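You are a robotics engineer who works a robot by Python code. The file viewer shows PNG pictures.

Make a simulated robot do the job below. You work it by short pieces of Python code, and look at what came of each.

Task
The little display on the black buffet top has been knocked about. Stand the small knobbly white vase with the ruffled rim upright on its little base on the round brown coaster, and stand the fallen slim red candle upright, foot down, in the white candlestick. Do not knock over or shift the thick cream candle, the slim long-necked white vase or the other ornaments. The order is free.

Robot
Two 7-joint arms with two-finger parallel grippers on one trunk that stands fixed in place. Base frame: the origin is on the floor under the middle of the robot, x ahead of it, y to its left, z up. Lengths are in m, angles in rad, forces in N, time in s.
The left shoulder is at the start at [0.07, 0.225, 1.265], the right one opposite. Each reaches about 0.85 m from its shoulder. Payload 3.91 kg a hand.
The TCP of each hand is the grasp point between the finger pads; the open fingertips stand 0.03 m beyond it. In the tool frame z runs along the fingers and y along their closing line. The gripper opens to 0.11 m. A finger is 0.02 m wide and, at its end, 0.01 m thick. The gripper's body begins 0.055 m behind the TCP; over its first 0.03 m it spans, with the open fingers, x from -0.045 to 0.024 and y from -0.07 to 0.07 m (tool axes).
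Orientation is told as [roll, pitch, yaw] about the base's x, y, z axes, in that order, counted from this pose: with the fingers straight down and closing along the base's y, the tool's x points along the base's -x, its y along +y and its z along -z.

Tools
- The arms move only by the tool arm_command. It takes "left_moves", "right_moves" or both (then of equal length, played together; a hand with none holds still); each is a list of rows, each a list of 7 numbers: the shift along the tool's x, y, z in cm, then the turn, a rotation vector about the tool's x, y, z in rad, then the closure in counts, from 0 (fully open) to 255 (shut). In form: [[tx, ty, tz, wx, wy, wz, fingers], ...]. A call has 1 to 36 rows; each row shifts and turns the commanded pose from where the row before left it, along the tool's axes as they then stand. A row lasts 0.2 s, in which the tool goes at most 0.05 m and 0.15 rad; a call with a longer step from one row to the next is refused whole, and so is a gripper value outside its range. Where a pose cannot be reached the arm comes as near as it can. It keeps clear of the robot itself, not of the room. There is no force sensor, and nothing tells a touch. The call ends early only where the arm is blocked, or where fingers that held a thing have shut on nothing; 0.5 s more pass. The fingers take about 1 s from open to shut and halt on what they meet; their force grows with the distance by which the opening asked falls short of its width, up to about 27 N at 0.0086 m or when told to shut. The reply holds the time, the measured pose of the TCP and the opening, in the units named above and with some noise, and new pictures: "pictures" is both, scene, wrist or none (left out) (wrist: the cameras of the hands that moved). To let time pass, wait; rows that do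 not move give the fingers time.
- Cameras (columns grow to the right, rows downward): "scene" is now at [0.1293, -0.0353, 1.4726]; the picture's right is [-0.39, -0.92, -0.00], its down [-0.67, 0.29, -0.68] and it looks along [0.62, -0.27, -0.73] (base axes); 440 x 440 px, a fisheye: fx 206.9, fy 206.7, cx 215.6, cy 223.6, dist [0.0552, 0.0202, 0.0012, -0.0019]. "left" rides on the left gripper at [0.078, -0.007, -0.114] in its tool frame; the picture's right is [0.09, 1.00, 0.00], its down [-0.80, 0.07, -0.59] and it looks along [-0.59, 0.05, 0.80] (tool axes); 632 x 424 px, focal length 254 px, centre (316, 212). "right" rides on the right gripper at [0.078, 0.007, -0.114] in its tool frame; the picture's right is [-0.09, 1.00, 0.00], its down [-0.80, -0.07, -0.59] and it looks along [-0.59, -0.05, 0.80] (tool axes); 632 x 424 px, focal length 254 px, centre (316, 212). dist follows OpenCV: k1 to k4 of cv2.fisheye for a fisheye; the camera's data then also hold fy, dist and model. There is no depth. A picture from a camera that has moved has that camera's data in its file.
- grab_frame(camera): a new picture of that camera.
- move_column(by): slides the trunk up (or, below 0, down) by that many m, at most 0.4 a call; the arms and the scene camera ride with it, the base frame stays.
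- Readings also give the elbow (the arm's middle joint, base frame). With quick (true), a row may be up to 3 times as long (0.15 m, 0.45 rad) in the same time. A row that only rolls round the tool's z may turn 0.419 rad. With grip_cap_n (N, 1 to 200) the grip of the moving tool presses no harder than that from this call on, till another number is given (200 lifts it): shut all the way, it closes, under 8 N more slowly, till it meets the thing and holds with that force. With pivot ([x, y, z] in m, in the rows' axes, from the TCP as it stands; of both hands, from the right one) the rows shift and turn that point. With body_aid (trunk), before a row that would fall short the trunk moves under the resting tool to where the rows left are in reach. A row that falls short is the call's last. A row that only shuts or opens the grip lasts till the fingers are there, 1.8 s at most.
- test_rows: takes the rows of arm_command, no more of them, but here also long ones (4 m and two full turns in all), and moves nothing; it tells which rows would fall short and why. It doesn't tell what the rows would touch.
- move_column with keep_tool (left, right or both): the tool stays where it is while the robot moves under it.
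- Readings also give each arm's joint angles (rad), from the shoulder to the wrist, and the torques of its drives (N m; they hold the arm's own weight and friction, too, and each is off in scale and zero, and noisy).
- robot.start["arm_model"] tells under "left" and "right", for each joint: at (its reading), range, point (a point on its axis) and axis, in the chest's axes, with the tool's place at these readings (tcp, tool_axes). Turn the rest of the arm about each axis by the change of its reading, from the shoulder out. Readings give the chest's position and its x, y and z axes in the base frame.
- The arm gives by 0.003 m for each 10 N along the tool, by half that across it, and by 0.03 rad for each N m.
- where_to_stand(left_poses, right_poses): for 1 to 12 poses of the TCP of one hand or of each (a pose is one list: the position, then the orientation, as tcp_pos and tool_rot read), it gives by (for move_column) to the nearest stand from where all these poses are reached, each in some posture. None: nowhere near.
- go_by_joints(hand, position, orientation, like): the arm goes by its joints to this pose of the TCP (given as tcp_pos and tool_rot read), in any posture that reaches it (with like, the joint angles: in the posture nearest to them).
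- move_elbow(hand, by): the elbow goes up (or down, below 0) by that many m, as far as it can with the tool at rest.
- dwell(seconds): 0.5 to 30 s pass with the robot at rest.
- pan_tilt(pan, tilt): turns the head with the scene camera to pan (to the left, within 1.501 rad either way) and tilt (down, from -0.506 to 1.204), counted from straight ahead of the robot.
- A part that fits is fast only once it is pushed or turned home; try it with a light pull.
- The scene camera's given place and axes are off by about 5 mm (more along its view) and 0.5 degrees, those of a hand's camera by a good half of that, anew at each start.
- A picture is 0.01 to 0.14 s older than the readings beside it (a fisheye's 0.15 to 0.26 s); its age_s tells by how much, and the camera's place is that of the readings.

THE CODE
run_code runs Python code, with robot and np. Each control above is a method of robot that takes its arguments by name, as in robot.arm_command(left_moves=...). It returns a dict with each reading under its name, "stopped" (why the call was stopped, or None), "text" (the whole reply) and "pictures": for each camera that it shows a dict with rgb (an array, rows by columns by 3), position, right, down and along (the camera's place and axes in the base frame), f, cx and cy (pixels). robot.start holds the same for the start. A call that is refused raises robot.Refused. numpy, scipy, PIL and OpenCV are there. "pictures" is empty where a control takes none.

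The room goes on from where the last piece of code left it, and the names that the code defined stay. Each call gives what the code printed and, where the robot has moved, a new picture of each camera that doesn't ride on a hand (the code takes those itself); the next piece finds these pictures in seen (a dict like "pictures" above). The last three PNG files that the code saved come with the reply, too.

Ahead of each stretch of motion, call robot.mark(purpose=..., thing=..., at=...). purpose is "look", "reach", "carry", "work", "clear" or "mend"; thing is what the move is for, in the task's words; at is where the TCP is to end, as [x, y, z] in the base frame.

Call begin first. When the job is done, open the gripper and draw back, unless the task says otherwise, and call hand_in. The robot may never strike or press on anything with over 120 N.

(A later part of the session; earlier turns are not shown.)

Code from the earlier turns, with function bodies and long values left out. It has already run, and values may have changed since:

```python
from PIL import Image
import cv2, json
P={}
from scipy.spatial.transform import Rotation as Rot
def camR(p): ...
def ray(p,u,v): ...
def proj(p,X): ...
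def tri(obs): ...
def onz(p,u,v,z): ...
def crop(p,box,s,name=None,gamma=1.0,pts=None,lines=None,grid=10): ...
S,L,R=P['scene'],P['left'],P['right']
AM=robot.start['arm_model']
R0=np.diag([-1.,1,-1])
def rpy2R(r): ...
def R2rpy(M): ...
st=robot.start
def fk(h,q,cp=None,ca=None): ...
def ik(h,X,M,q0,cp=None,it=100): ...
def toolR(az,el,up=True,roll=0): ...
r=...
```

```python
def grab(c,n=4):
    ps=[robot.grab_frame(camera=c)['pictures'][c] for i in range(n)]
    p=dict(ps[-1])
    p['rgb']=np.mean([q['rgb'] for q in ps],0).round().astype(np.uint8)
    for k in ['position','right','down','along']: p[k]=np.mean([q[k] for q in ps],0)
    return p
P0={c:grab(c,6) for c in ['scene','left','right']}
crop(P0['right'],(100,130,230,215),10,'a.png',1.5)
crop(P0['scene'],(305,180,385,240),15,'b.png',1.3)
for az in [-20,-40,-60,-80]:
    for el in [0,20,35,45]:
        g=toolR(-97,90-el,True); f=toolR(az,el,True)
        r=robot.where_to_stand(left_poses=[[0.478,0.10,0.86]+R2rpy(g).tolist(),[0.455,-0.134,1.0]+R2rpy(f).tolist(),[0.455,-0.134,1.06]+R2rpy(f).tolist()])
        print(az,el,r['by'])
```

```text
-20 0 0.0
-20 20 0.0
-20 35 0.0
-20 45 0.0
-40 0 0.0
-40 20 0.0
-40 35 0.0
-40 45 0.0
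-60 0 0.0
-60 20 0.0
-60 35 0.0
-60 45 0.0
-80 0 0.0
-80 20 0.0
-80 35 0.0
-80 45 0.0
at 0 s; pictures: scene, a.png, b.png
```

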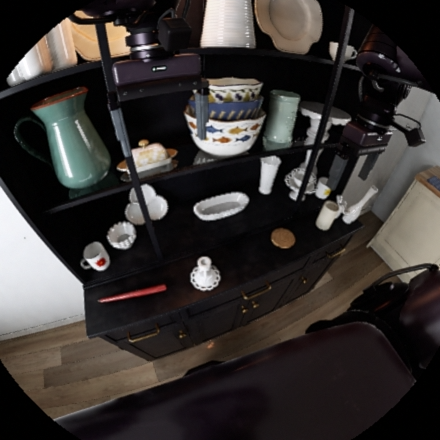

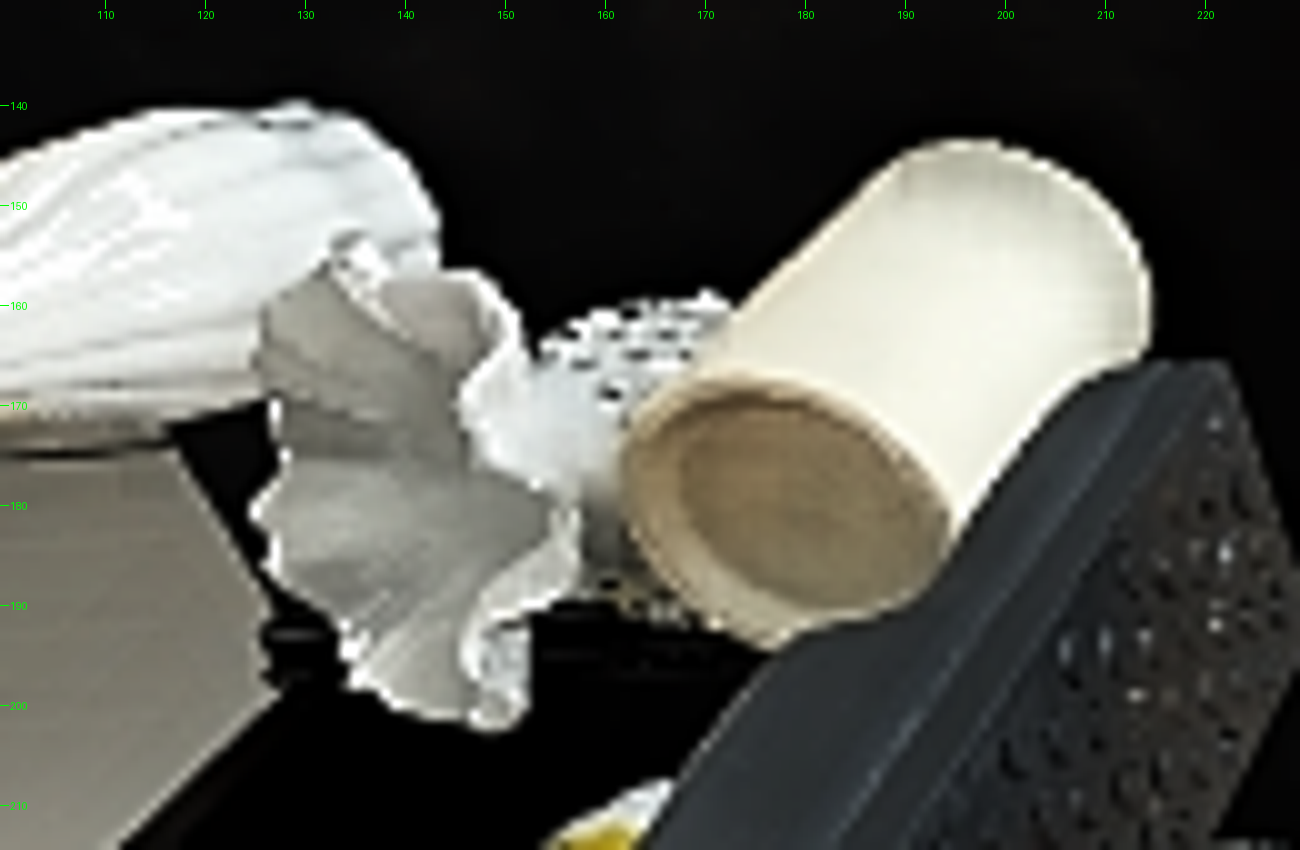

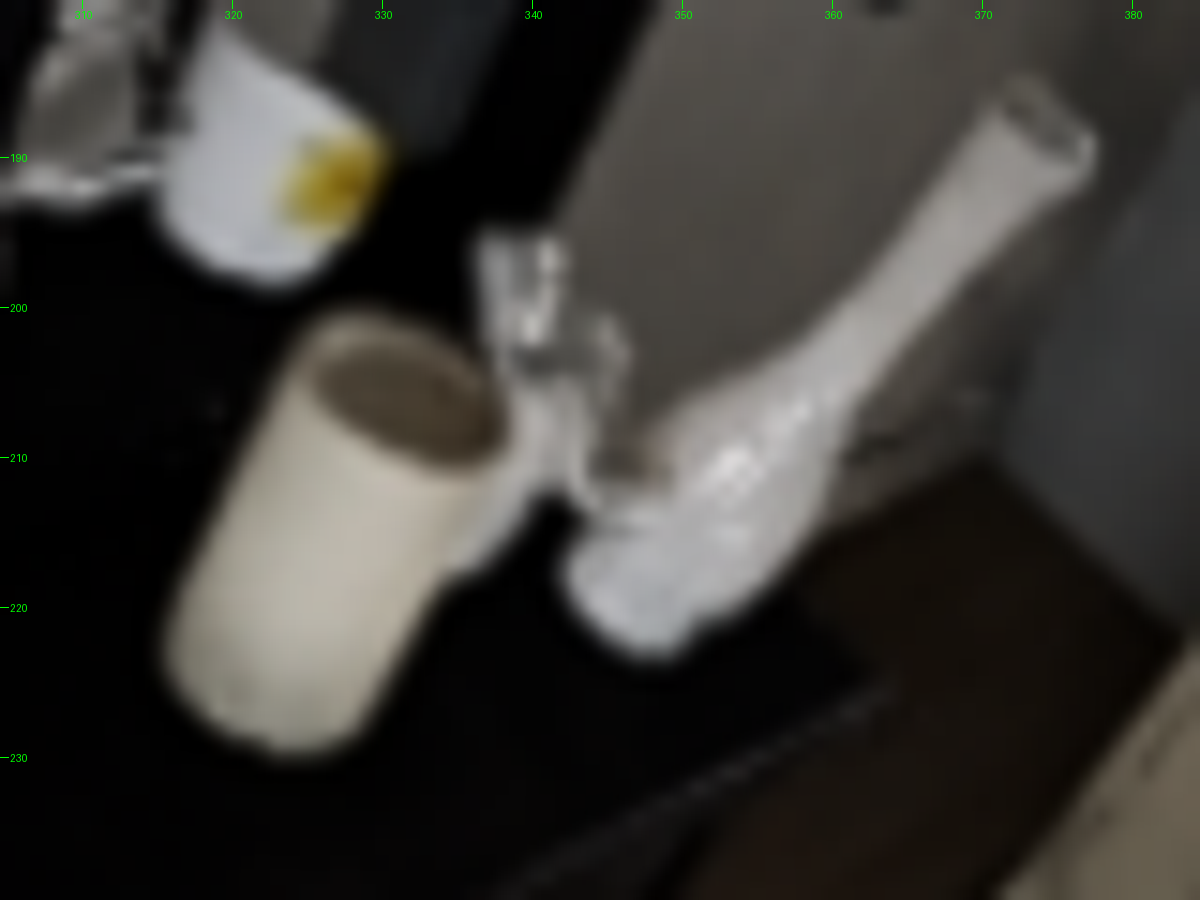

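```python
import warnings; warnings.filterwarnings('ignore')
from scipy.spatial.transform import Slerp
def margin(h,q):
    rg=np.array(AM[h]['range']); return np.minimum(q-rg[:,0],rg[:,1]-q)
def postures(h,X,M,cp,n=40,seed=0):
    rs=np.random.RandomState(seed); rg=np.array(AM[h]['range']); out=[]
    for i in range(n):
        q,e=ik(h,np.array(X),M,rs.uniform(rg[:,0],rg[:,1]),cp,40)
        if e<1e-3: out.append(q)
    out.sort(key=lambda q:-margin(h,q).min())
    return out
cp0=np.array(st['chest position'])
for dz in [0,-0.22]:
    cp=cp0+[0,0,dz]
    for name,X,M in [('grasp',[0.48,0.115,0.862],toolR(-97,55,False)),('f-40',[0.44,-0.12,1.03],toolR(-40,35,True)),('f-60',[0.44,-0.12,1.03],toolR(-60,35,True))]:
        print(dz,name)
        for q in postures('left',X,M,cp,30)[:4]:
            print('  ',q.round(2),margin('left',q).min().round(2),fk('left',q,cp)[2][3].round(2))
print(toolR(-97,55,False),toolR(-40,35,True))
```

```text
0 grasp
   [ 1.47  0.75 -2.05  1.56 -0.62  0.4   0.76] 0.52 [0.3  0.42 1.23]
   [ 1.14  0.79 -1.54  1.5  -0.96  0.25  0.54] 0.51 [0.28 0.42 1.17]
   [ 1.1   0.79 -1.48  1.5  -0.99  0.23  0.52] 0.47 [0.27 0.42 1.17]
   [ 1.07  0.78 -1.42  1.49 -1.03  0.21  0.5 ] 0.44 [0.27 0.42 1.16]
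0 f-40
   [ 1.27  0.41 -1.57  2.05 -0.66 -0.94 -1.22] 0.46 [0.34 0.32 1.18]
   [ 1.44  0.38 -1.71  2.06 -0.64 -0.9  -1.06] 0.46 [0.35 0.32 1.22]
   [ 0.88  0.4  -1.26  2.06 -0.62 -1.05 -1.63] 0.46 [0.29 0.32 1.09]
   [ 0.85  0.4  -1.23  2.06 -0.61 -1.05 -1.66] 0.46 [0.29 0.32 1.08]
0 f-60
   [ 0.73  0.43 -1.01  2.01 -0.81 -0.68 -1.91] 0.51 [0.27 0.33 1.07]
   [ 0.82  0.47 -1.1   2.01 -0.77 -0.65 -1.85] 0.5 [0.28 0.34 1.08]
   [ 0.94  0.5  -1.22  2.02 -0.7  -0.61 -1.78] 0.5 [0.29 0.35 1.11]
   [ 1.08  0.53 -1.37  2.02 -0.62 -0.57 -1.69] 0.49 [0.31 0.36 1.14]
-0.22 grasp
   [ 1.73  0.91 -1.65  1.79 -1.12  0.53  0.9 ] 0.34 [0.27 0.45 1.08]
   [ 1.5   0.89 -1.35  1.75 -1.31  0.43  0.83] 0.16 [0.27 0.45 1.04]
   [ 2.3   0.74 -2.46  1.87 -0.47  0.72  1.2 ] 0.1 [0.25 0.42 1.19]
   [ 1.4   0.87 -1.21  1.74 -1.39  0.38  0.8 ] 0.07 [0.28 0.44 1.02]
-0.22 f-40
   [ 2.12  0.33 -1.52  2.05 -1.08 -0.3  -0.45] 0.38 [0.32 0.3  1.2 ]
   [ 2.1   0.33 -1.5   2.05 -1.1  -0.31 -0.46] 0.36 [0.32 0.3  1.19]
   [ 1.93  0.31 -1.34  2.03 -1.25 -0.39 -0.52] 0.22 [0.34 0.3  1.15]
   [ 0.74 -0.2  -0.87  2.09  0.71 -1.83  2.87] 0.13 [0.28 0.15 0.84]
-0.22 f-60
   [ 1.81  0.48 -1.31  2.03 -0.99 -0.16 -1.  ] 0.48 [0.34 0.35 1.12]
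   [ 2.15  0.5  -1.67  2.06 -0.69 -0.05 -0.86] 0.46 [0.3  0.35 1.19]
   [ 1.6   0.41 -1.09  2.   -1.18 -0.26 -1.08] 0.29 [0.35 0.33 1.06]
   [ 1.59  0.4  -1.07  2.   -1.19 -0.27 -1.09] 0.27 [0.35 0.33 1.06]
[[ 0.0998  0.9925 -0.0699]
 [ 0.813  -0.1219 -0.5693]
 [-0.5736  0.     -0.8192]] [[ 0.4394 -0.6428  0.6275]
 [-0.3687 -0.766  -0.5265]
 [ 0.8192  0.     -0.5736]]
at 0 s; pictures: none, as the robot has not moved
```

```python
def state(n=6):
    rs=[robot.grab_frame(camera='scene') for i in range(n)]
    o={}
    for k in rs[0]:
        if k in('stopped','text','pictures'): continue
        o[k]=np.mean([r[k] for r in rs],0)
    for h in ['left','right']:
        if h+'_tool_rot' in rs[0]:
            o[h+'_R']=Rot.from_matrix([rpy2R(r[h+'_tool_rot']) for r in rs]).mean().as_matrix()
    return o
s=state(); print(s)
def rows_from(X0,M0,poses,grips):
    rows=[];X,M=np.array(X0),M0
    if np.isscalar(grips): grips=[grips]*len(poses)
    for (X1,M1),g in zip(poses,grips):
        rows.append([float(v) for v in np.r_[100*M.T@(X1-X),Rot.from_matrix(M.T@M1).as_rotvec(),round(g)]]); X,M=X1,M1
    return rows
def rowmax(rows):
    a=np.array(rows); return len(a),np.linalg.norm(a[:,:3],axis=1).max().round(2),np.linalg.norm(a[:,3:6],axis=1).max().round(3)
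def bez(pts,s):
    pts=[np.array(p,float) for p in pts]
    while len(pts)>1: pts=[a+(b-a)*s for a,b in zip(pts[:-1],pts[1:])]
    return pts[0]
def ease(n,k=2):
    v=np.minimum(1,np.minimum((np.arange(n)+1)/(k+1),(n-np.arange(n))/(k+1))); return np.cumsum(v)/v.sum()
def simq(h,poses,q,cp=None,every=4):
    for i,(X,M) in enumerate(poses):
        q,e=ik(h,X,M,q,cp); pts=fk(h,q,cp)[2]
        if i%every==every-1 or i==len(poses)-1: print(i,q.round(2),'err %.4f'%e,'elb',pts[3].round(2),'w',pts[4].round(2),pts[5].round(2),'cam',(X+M@[.095,0,-.11]).round(2))
    return q
print(onz(L,348.8,89.5,.845),onz(L,446,110.6,.84))
Mg=toolR(-97,55,False)
def Mapp(s): return Rot.from_rotvec(-Mg[:,1]*np.radians(35)*s).as_matrix()@toolR(263*s,90,False)
print(Mapp(1)-Mg)
X0=np.array(st['left_tcp_pos'])
path=[(bez([X0,[0.39,0.02,1.22],[0.36,0.15,1.1],[0.47,0.14,0.98]],u),Mapp(u)) for u in ease(35)]
rows=rows_from(X0,Mapp(0),path,0); print(rowmax(rows))
simq('left',path,st['left_joint angles'])
print(robot.test_rows(left_moves=rows))
```

```text
Traceback (most recent call last):
  File "code8", line 12, in <module>
    s=state(); print(s)
  File "code8", line 7, in state
    o[k]=np.mean([r[k] for r in rs],0)
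         ~~~~~~~^^^^^^^^^^^^^^^^^^^^^^
TypeError: the resolved dtypes are not compatible with add.reduce. Resolved (dtype('<U1'), dtype('<U1'), dtype('<U2'))
at 0 s; pictures: none, as the robot has not moved
```

```python
r=robot.grab_frame(camera='left'); print({k:v for k,v in r.items() if k!='pictures'})
print([robot.grab_frame(camera='left')['pictures']['left']['position'] for i in range(3)])
def rows_from(X0,M0,poses,grips):
    rows=[];X,M=np.array(X0),M0
    if np.isscalar(grips): grips=[grips]*len(poses)
    for (X1,M1),g in zip(poses,grips):
        rows.append([float(v) for v in np.r_[100*M.T@(X1-X),Rot.from_matrix(M.T@M1).as_rotvec(),round(g)]]); X,M=X1,M1
    return rows
def rowmax(rows):
    a=np.array(rows); return len(a),np.linalg.norm(a[:,:3],axis=1).max().round(2),np.linalg.norm(a[:,3:6],axis=1).max().round(3)
def bez(pts,s):
    pts=[np.array(p,float) for p in pts]
    while len(pts)>1: pts=[a+(b-a)*s for a,b in zip(pts[:-1],pts[1:])]
    return pts[0]
def ease(n,k=2):
    v=np.minimum(1,np.minimum((np.arange(n)+1)/(k+1),(n-np.arange(n))/(k+1))); return np.cumsum(v)/v.sum()
def simq(h,poses,q,cp=None,every=4):
    for i,(X,M) in enumerate(poses):
        q,e=ik(h,X,M,q,cp); pts=fk(h,q,cp)[2]
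        if i%every==every-1 or i==len(poses)-1: print(i,q.round(2),'err %.4f'%e,'elb',pts[3].round(2),'w',pts[4].round(2),pts[5].round(2),'cam',(X+M@[.095,0,-.11]).round(2))
    return q
print(onz(L,348.8,89.5,.845),onz(L,446,110.6,.84))
Mg=toolR(-97,55,False)
def Mapp(s): return Rot.from_rotvec(-Mg[:,1]*np.radians(35)*s).as_matrix()@toolR(263*s,90,False)
print(Mapp(1)-Mg)
X0=np.array(st['left_tcp_pos'])
path=[(bez([X0,[0.39,0.02,1.22],[0.36,0.15,1.1],[0.47,0.14,0.98]],u),Mapp(u)) for u in ease(35)]
rows=rows_from(X0,Mapp(0),path,0); print(rowmax(rows))
simq('left',path,st['left_joint angles'])
print(robot.test_rows(left_moves=rows))
```

```text
{'stopped': None, 'text': 'taken', 'taken': ''}
[array([ 0.3592, -0.083 ,  1.4811]), array([ 0.3592, -0.083 ,  1.4811]), array([ 0.3592, -0.083 ,  1.4811])]
[0.4716 0.0033 0.845 ] [0.4982 0.2462 0.84  ]
[[-0.  0.  0.]
 [ 0.  0.  0.]
 [ 0. -0. -0.]]
(35, np.float64(1.65), np.float64(0.14))
3 [ 2.9  -0.07 -2.37  1.49 -0.39  1.38 -2.34] err 0.0000 elb [0.16 0.19 1.55] w [ 0.36 -0.01  1.53] [ 0.43 -0.04  1.52] cam [ 0.34 -0.08  1.44]
7 [ 2.83  0.15 -2.26  1.74 -0.61  1.15 -1.92] err 0.0000 elb [0.17 0.25 1.55] w [0.35 0.03 1.49] [0.41 0.01 1.47] cam [ 0.36 -0.08  1.4 ]
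11 [ 2.72  0.37 -2.2   1.94 -0.73  0.95 -1.44] err 0.0000 elb [0.2  0.32 1.52] w [0.35 0.08 1.46] [0.41 0.06 1.41] cam [ 0.4  -0.05  1.36]
15 [ 2.6   0.56 -2.2   2.08 -0.79  0.78 -0.98] err 0.0000 elb [0.21 0.37 1.49] w [0.35 0.13 1.42] [0.4  0.11 1.36] cam [0.45 0.01 1.31]
19 [ 2.49  0.73 -2.24  2.15 -0.81  0.65 -0.55] err 0.0000 elb [0.22 0.41 1.45] w [0.36 0.17 1.37] [0.4  0.16 1.31] cam [0.48 0.08 1.25]
23 [ 2.36  0.85 -2.29  2.14 -0.81  0.55 -0.15] err 0.0000 elb [0.23 0.44 1.41] w [0.38 0.21 1.33] [0.41 0.19 1.26] cam [0.51 0.16 1.18]
27 [ 2.2   0.92 -2.3   2.06 -0.77  0.5   0.25] err 0.0000 elb [0.23 0.45 1.37] w [0.4  0.24 1.28] [0.43 0.22 1.21] cam [0.51 0.23 1.11]
31 [ 2.01  0.92 -2.27  1.91 -0.7   0.51  0.68] err 0.0000 elb [0.25 0.45 1.34] w [0.44 0.26 1.23] [0.46 0.24 1.16] cam [0.49 0.27 1.04]
34 [ 1.9   0.89 -2.23  1.81 -0.66  0.53  0.91] err 0.0001 elb [0.27 0.45 1.32] w [0.46 0.27 1.2 ] [0.48 0.25 1.14] cam [0.49 0.28 1.02]
{'stopped': None, 'text': 'every row is in reach', 'every row is in reach': '', 'pictures': {}}
at 0 s; pictures: scene
```

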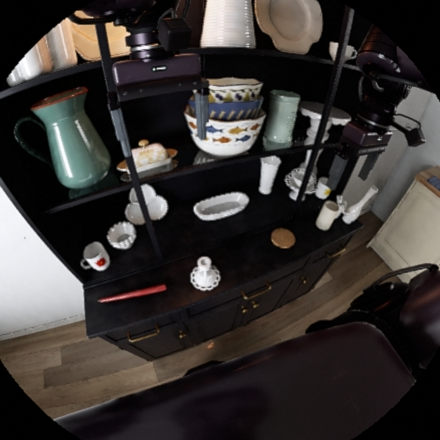

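```python
S,L,R=P0['scene'],P0['left'],P0['right']
def line_y(obs):
    A=[];b=[]
    for p,u,v in obs:
        o,d=ray(p,u,v); n=np.array([d[2],-d[0]]); n/=np.linalg.norm(n); A.append(n); b.append(n@o[[0,2]])
    x=np.linalg.lstsq(np.array(A),np.array(b),rcond=None)[0]; return x,np.array(A)@x-b
print(line_y([(S,100,193),(S,180,172),(S,250,157),(L,60,206),(L,260,218),(L,380,227)]))
def circ(c,r,n=(0,0,1),k=40):
    n=np.array(n,float);n/=np.linalg.norm(n); a=np.cross(n,[.3,.5,.81]);a/=np.linalg.norm(a);b=np.cross(n,a)
    t=np.linspace(0,2*np.pi,k); return np.array(c)+r*(np.outer(np.cos(t),a)+np.outer(np.sin(t),b))
def boxl(X,M,x,y,z):
    idx=[(0,0,0),(1,0,0),(1,1,0),(0,1,0),(0,0,0),(0,0,1),(1,0,1),(1,0,0),(1,0,1),(1,1,1),(1,1,0),(1,1,1),(0,1,1),(0,1,0),(0,1,1),(0,0,1)]
    return np.array([X+M@[x[i],y[j],z[k]] for i,j,k in idx])
ls=[]
for h in ['left','right']:
    X=np.array(st[h+'_tcp_pos']);M=rpy2R(st[h+'_tool_rot'])
    ls.append(boxl(X,M,(-.045,.024),(-.07,.07),(-.085,-.055)))
    c=X+M@[0,0,-.19]; ls.append(circ(c,.05,c-S['position']))
    ls.append(circ(X+M@[.078,0,-.114],.02,X+M@[.078,0,-.114]-S['position']))
ls.append([[.567,-.005,z] for z in np.linspace(.85,1.6,20)])
ls.append([[.567,-.61,z] for z in np.linspace(.85,1.6,20)])
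ls.append([[.567,.305,z] for z in np.linspace(.85,1.3,20)])
ls.append([[.567,-.93,z] for z in np.linspace(.85,1.3,20)])
crop(S,(0,0,440,300),3,'a.png',0.45,grid=20,lines=ls)
crop(S,(310,0,440,200),6,'b.png',0.4,grid=20,lines=ls)
```

```text
(array([0.6171, 1.1584]), array([ 0.0027, -0.0008, -0.0019,  0.0012, -0.0013,  0.0001]))
at 0 s; pictures: a.png, b.png
```

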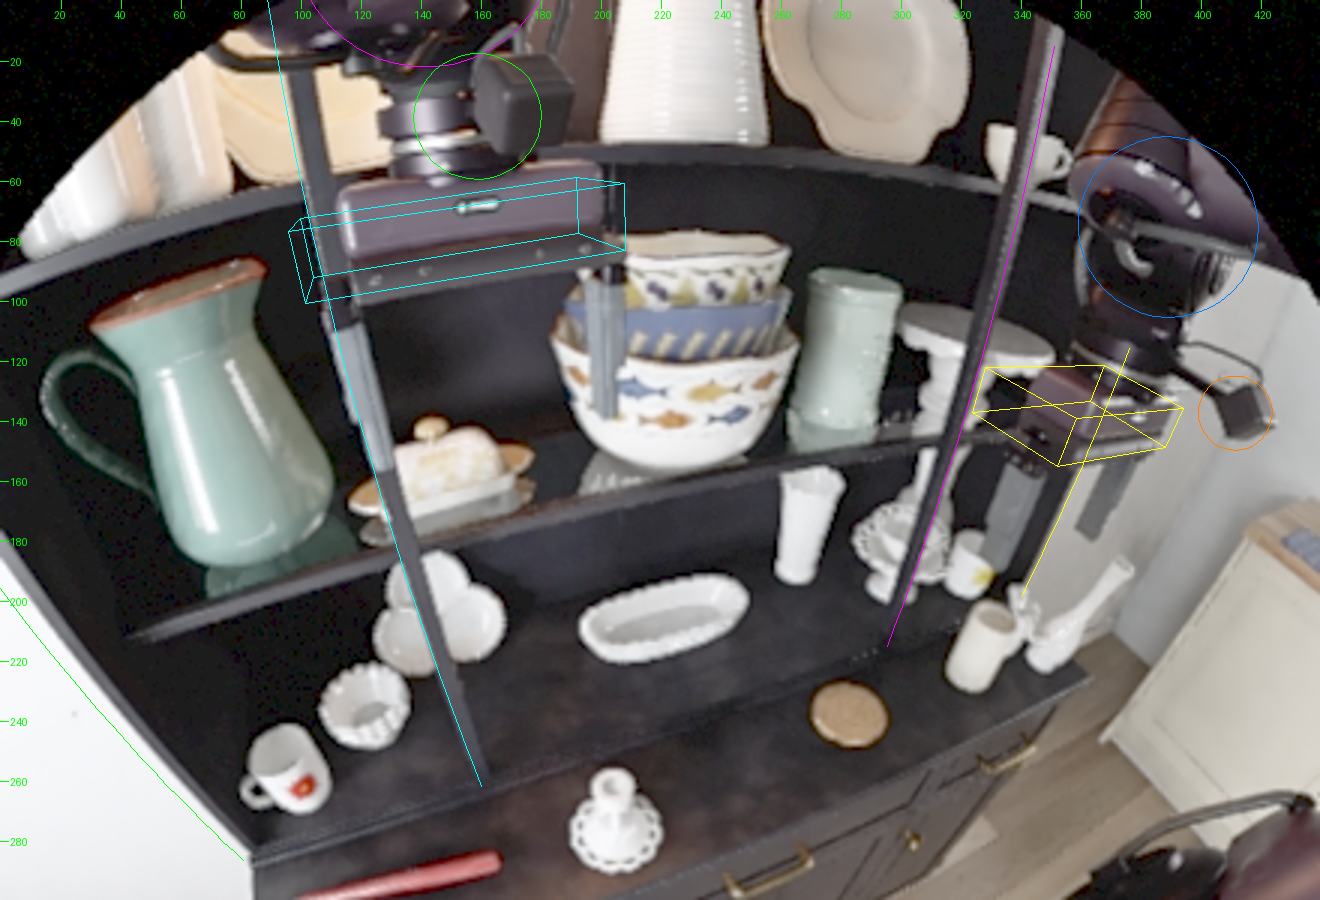

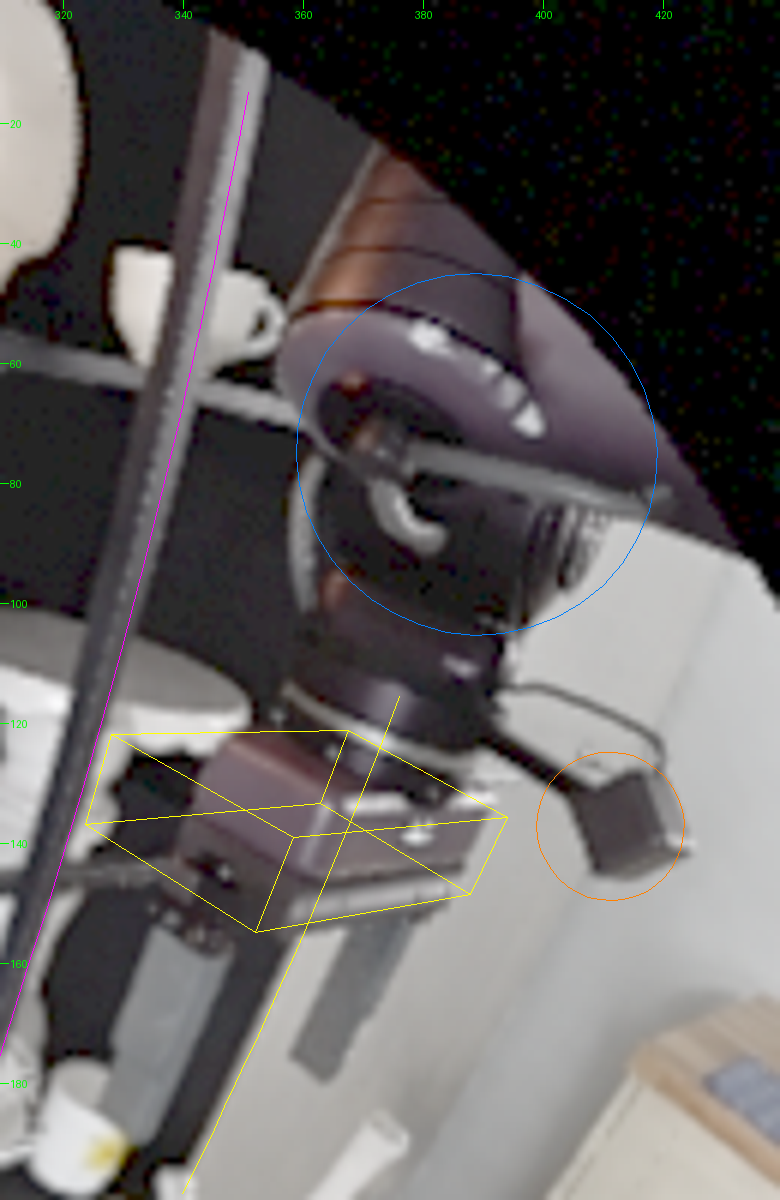

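```python
CMD={'left':(np.array(st['left_tcp_pos']),R0.copy()),'right':(np.array(st['right_tcp_pos']),R0.copy())}
LOG=[]
def pose(r,h): return np.array(r[h+'_tcp_pos']),rpy2R(r[h+'_tool_rot'])
def go(h,path,grip,**kw):
    global last
    rows=rows_from(*CMD[h],path,grip); print('rows',rowmax(rows))
    r=robot.arm_command(**{h+'_moves':rows},**kw); last=r; LOG.append(r)
    CMD[h]=path[-1]; X,M=pose(r,h)
    print('t',r['time'],'stopped',r['stopped'],'tcp',X,'err mm',(1000*(X-CMD[h][0])).round(1),'rot err',Rot.from_matrix(M@CMD[h][1].T).as_rotvec().round(3),'gap',r[h+'_finger_gap'])
    print('q',r[h+'_joint angles'],'tau',r[h+'_joint torques'],'elbow',r[h+'_elbow'],'chest',r['chest position'])
    if r['stopped']: print(r['text'])
    return r
tgt=[0.475,0.125,0.99]
path=[(bez([X0,[0.39,0.02,1.22],[0.36,0.14,1.1],tgt],u),Mapp(u)) for u in ease(35)]
robot.mark(purpose='reach',thing='slim red candle',at=[0.483,0.11,0.868])
r=go('left',path,np.linspace(0,130,35))
P1={c:grab(c) for c in ['scene','left','right']}
crop(P1['left'],(0,0,632,424),2,'a.png',0.7,grid=20)
crop(P1['scene'],(0,100,300,400),4,'b.png',0.5,grid=20)
```

```text
rows (35, np.float64(1.65), np.float64(0.14))
t 8.0 stopped None tcp [0.4738 0.1281 0.9902] err mm [-1.2  3.1  0.2] rot err [ 0.001  0.002 -0.003] gap 0.0539
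q [1.777, 0.915, -2.007, 1.806, -0.82, 0.485, 0.873] tau [12.02, -0.4, 8.67, -0.21, 1.19, 0.27, -0.19] elbow [0.2627, 0.45, 1.2986] chest [0.0029, 0.0006, 1.2621]
at 8 s; pictures: scene, a.png, b.png
```

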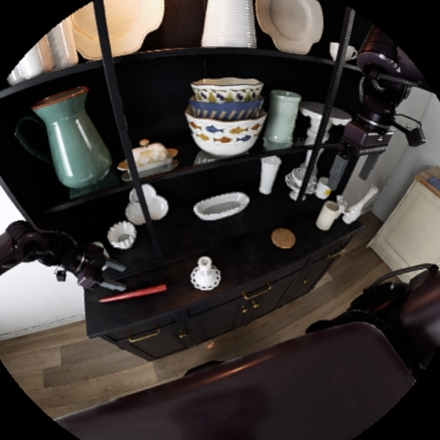

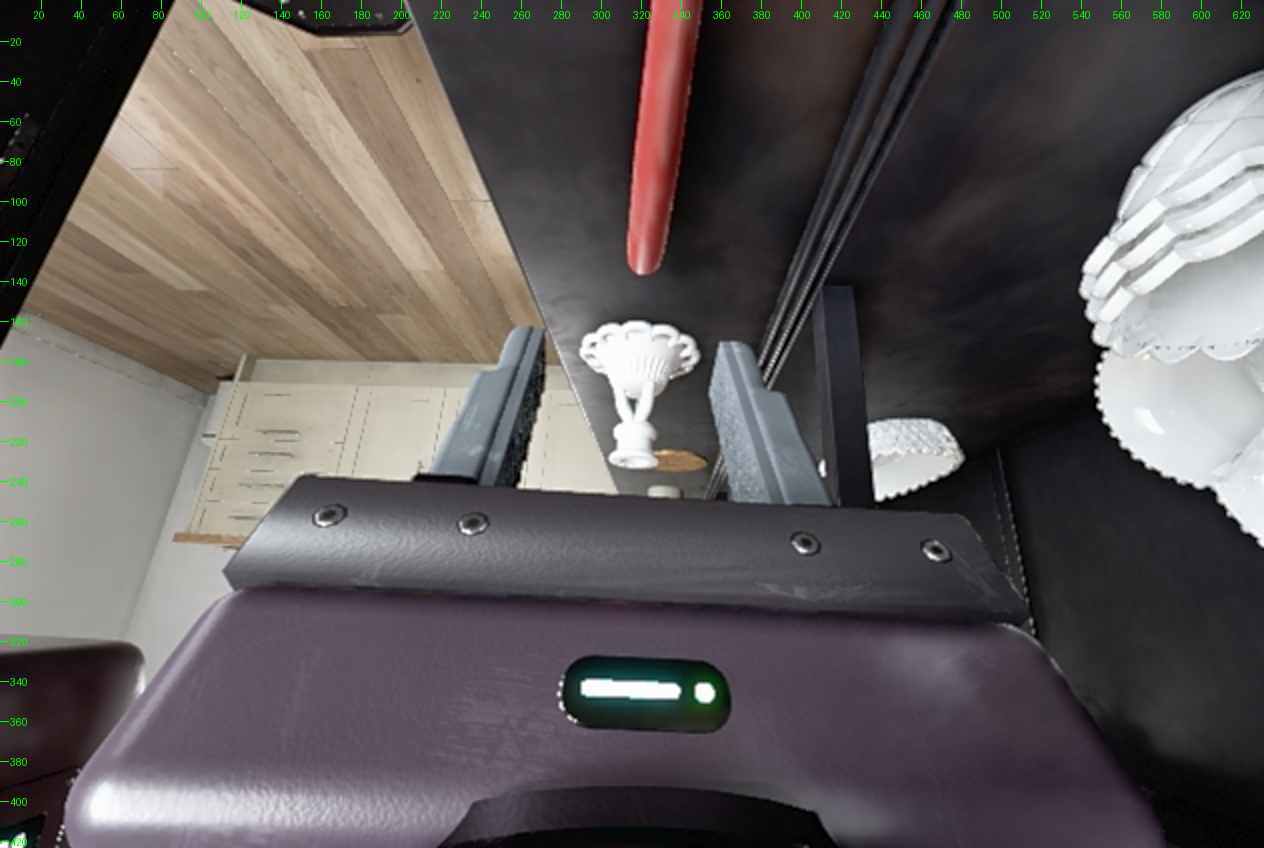

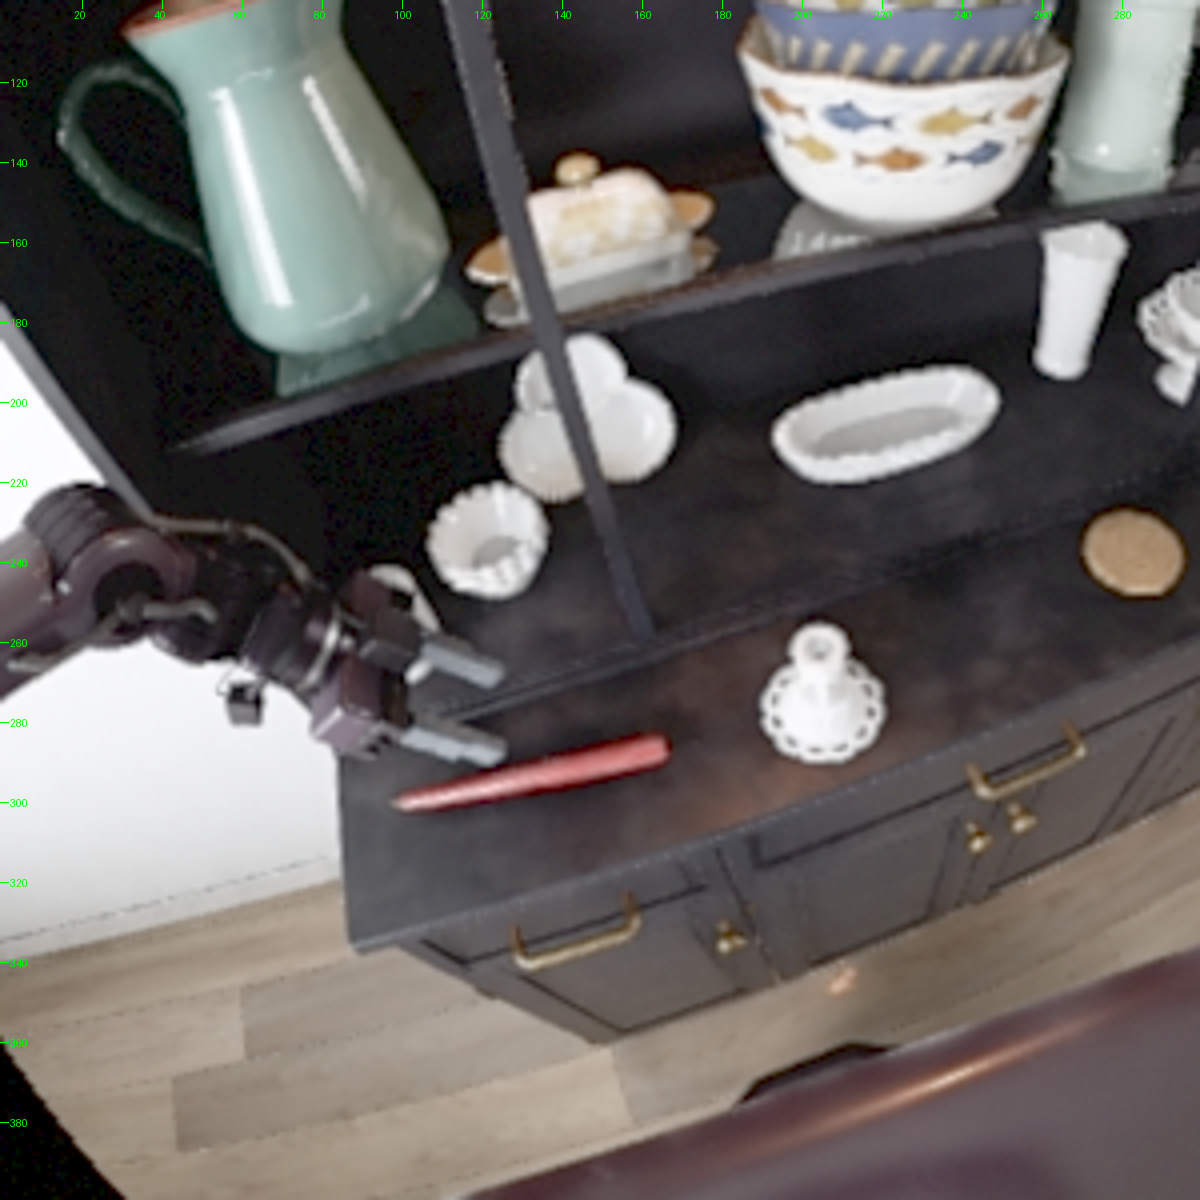

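```python
X1,M1=pose(r,'left'); g=r['left_finger_gap']; r1=r
def fingers(X,M,g): return [boxl(X,M,(-.01,.01),(s*g/2,s*(g/2+.01)),(-.055,.03)) for s in(-1,1)]
crop(P1['left'],(210,110,440,260),6,'a.png',1.0,grid=10,lines=fingers(X1,M1,g))
crop(P1['left'],(280,150,370,255),11,'b.png',2.0,grid=10)
crop(P0['left'],(260,45,370,110),12,'c.png',2.0,grid=10)
print({k:v for k,v in P1['left'].items() if k!='rgb'})
```

```text
{'position': array([0.4821, 0.2563, 1.0387]), 'right': array([ 0.9972, -0.0524, -0.0517]), 'down': array([ 0.0321, -0.3221,  0.9461]), 'along': array([-0.0662, -0.9452, -0.3196]), 'f': 254.3, 'cx': 316.0, 'cy': 212.0, 'age_s': 0.047}
at 8 s; pictures: a.png, b.png, c.png
```

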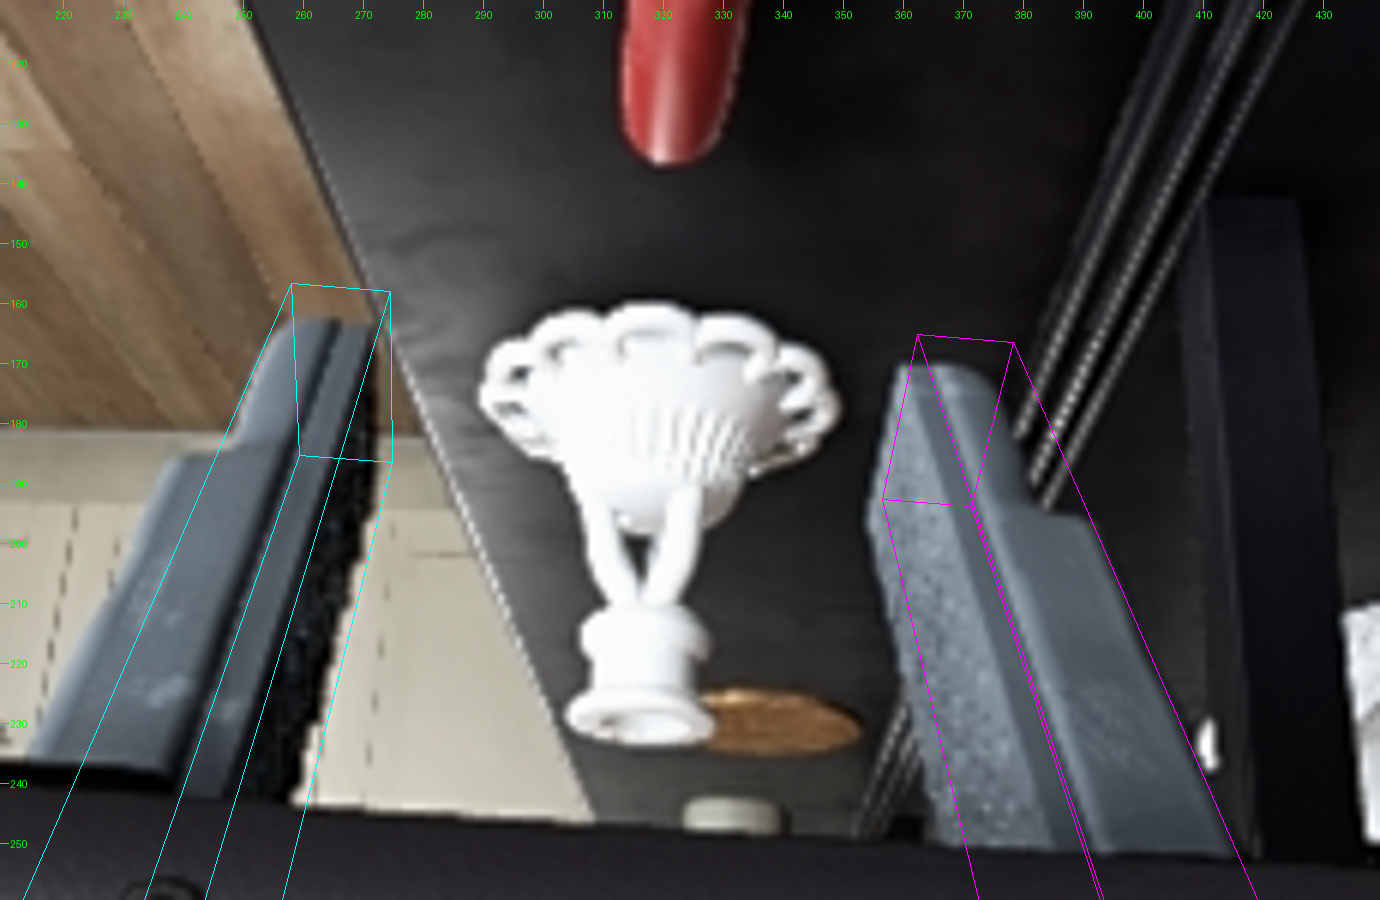

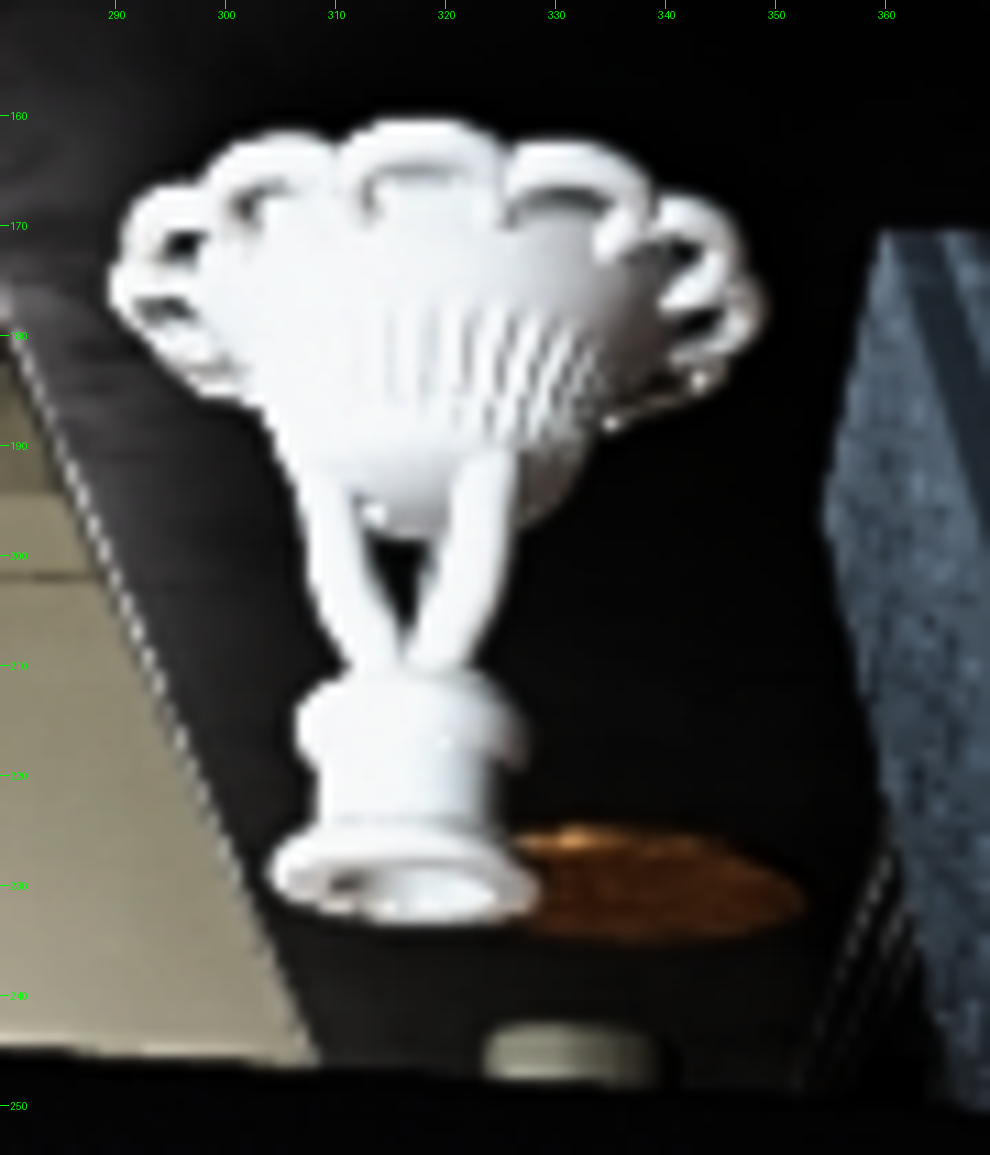

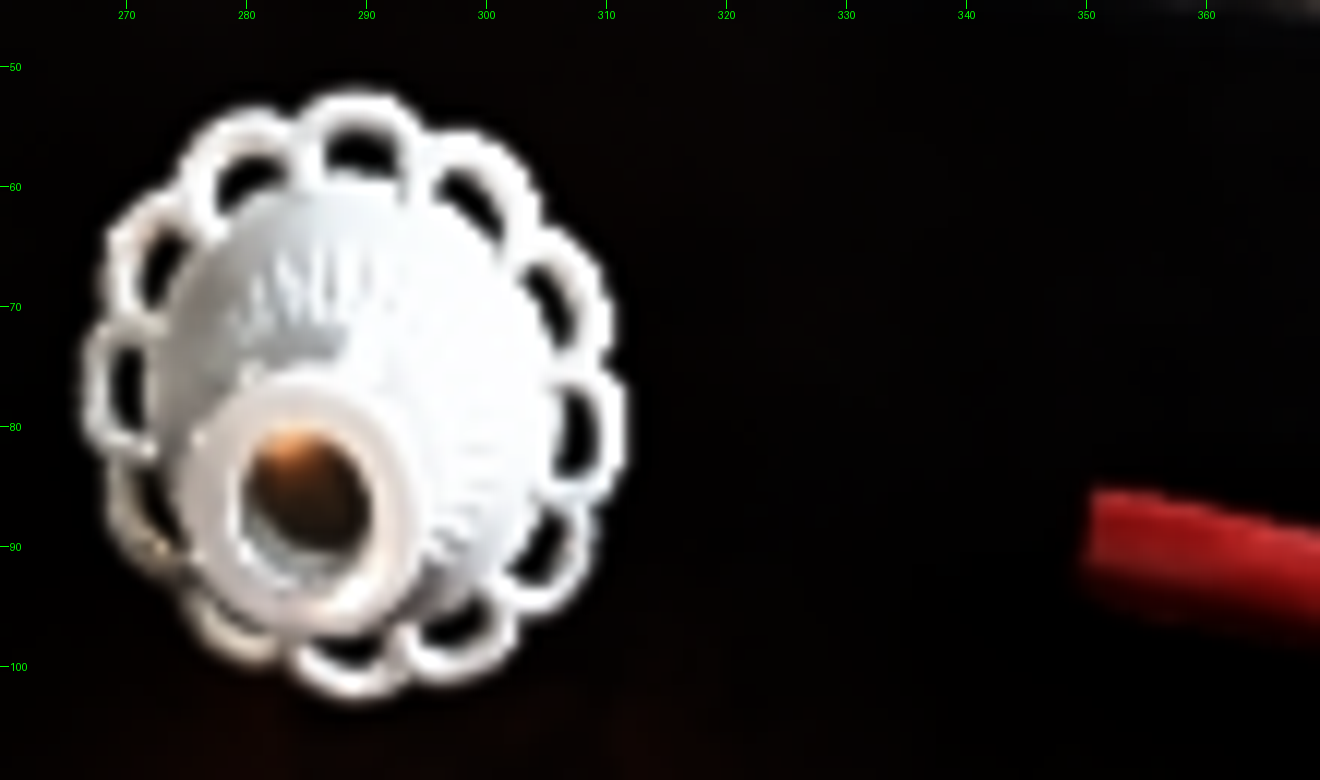

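```python
def montage(ims,name,cols=2):
    w=max(i.width for i in ims);h=max(i.height for i in ims); rows=(len(ims)+cols-1)//cols
    o=Image.new('RGB',(w*cols,h*rows))
    for k,i in enumerate(ims): o.paste(i,((k%cols)*w,(k//cols)*h))
    o.save(name)
montage([crop(L,(200,150,250,205),9,None,.7),crop(L,(385,165,435,220),9,None,.7),crop(R,(200,155,250,210),9,None,.7),crop(R,(390,140,440,195),9,None,.7),crop(P1['left'],(245,150,295,205),9,None,.7),crop(P1['left'],(340,155,390,210),9,None,.7)],'a.png',3)
montage([crop(L,(320,115,370,170),9,None,.5),crop(R,(485,150,535,205),9,None,.5),crop(P1['left'],(390,120,440,175),9,None,.5),crop(L,(470,35,520,90),9,None,.5),crop(L,(435,115,485,170),9,None,.5),crop(R,(270,128,320,183),9,None,.7)],'b.png',3)
crop(R,(425,95,545,160),11,'c.png',1.6)
```

```text
at 8 s; pictures: a.png, b.png, c.png
```

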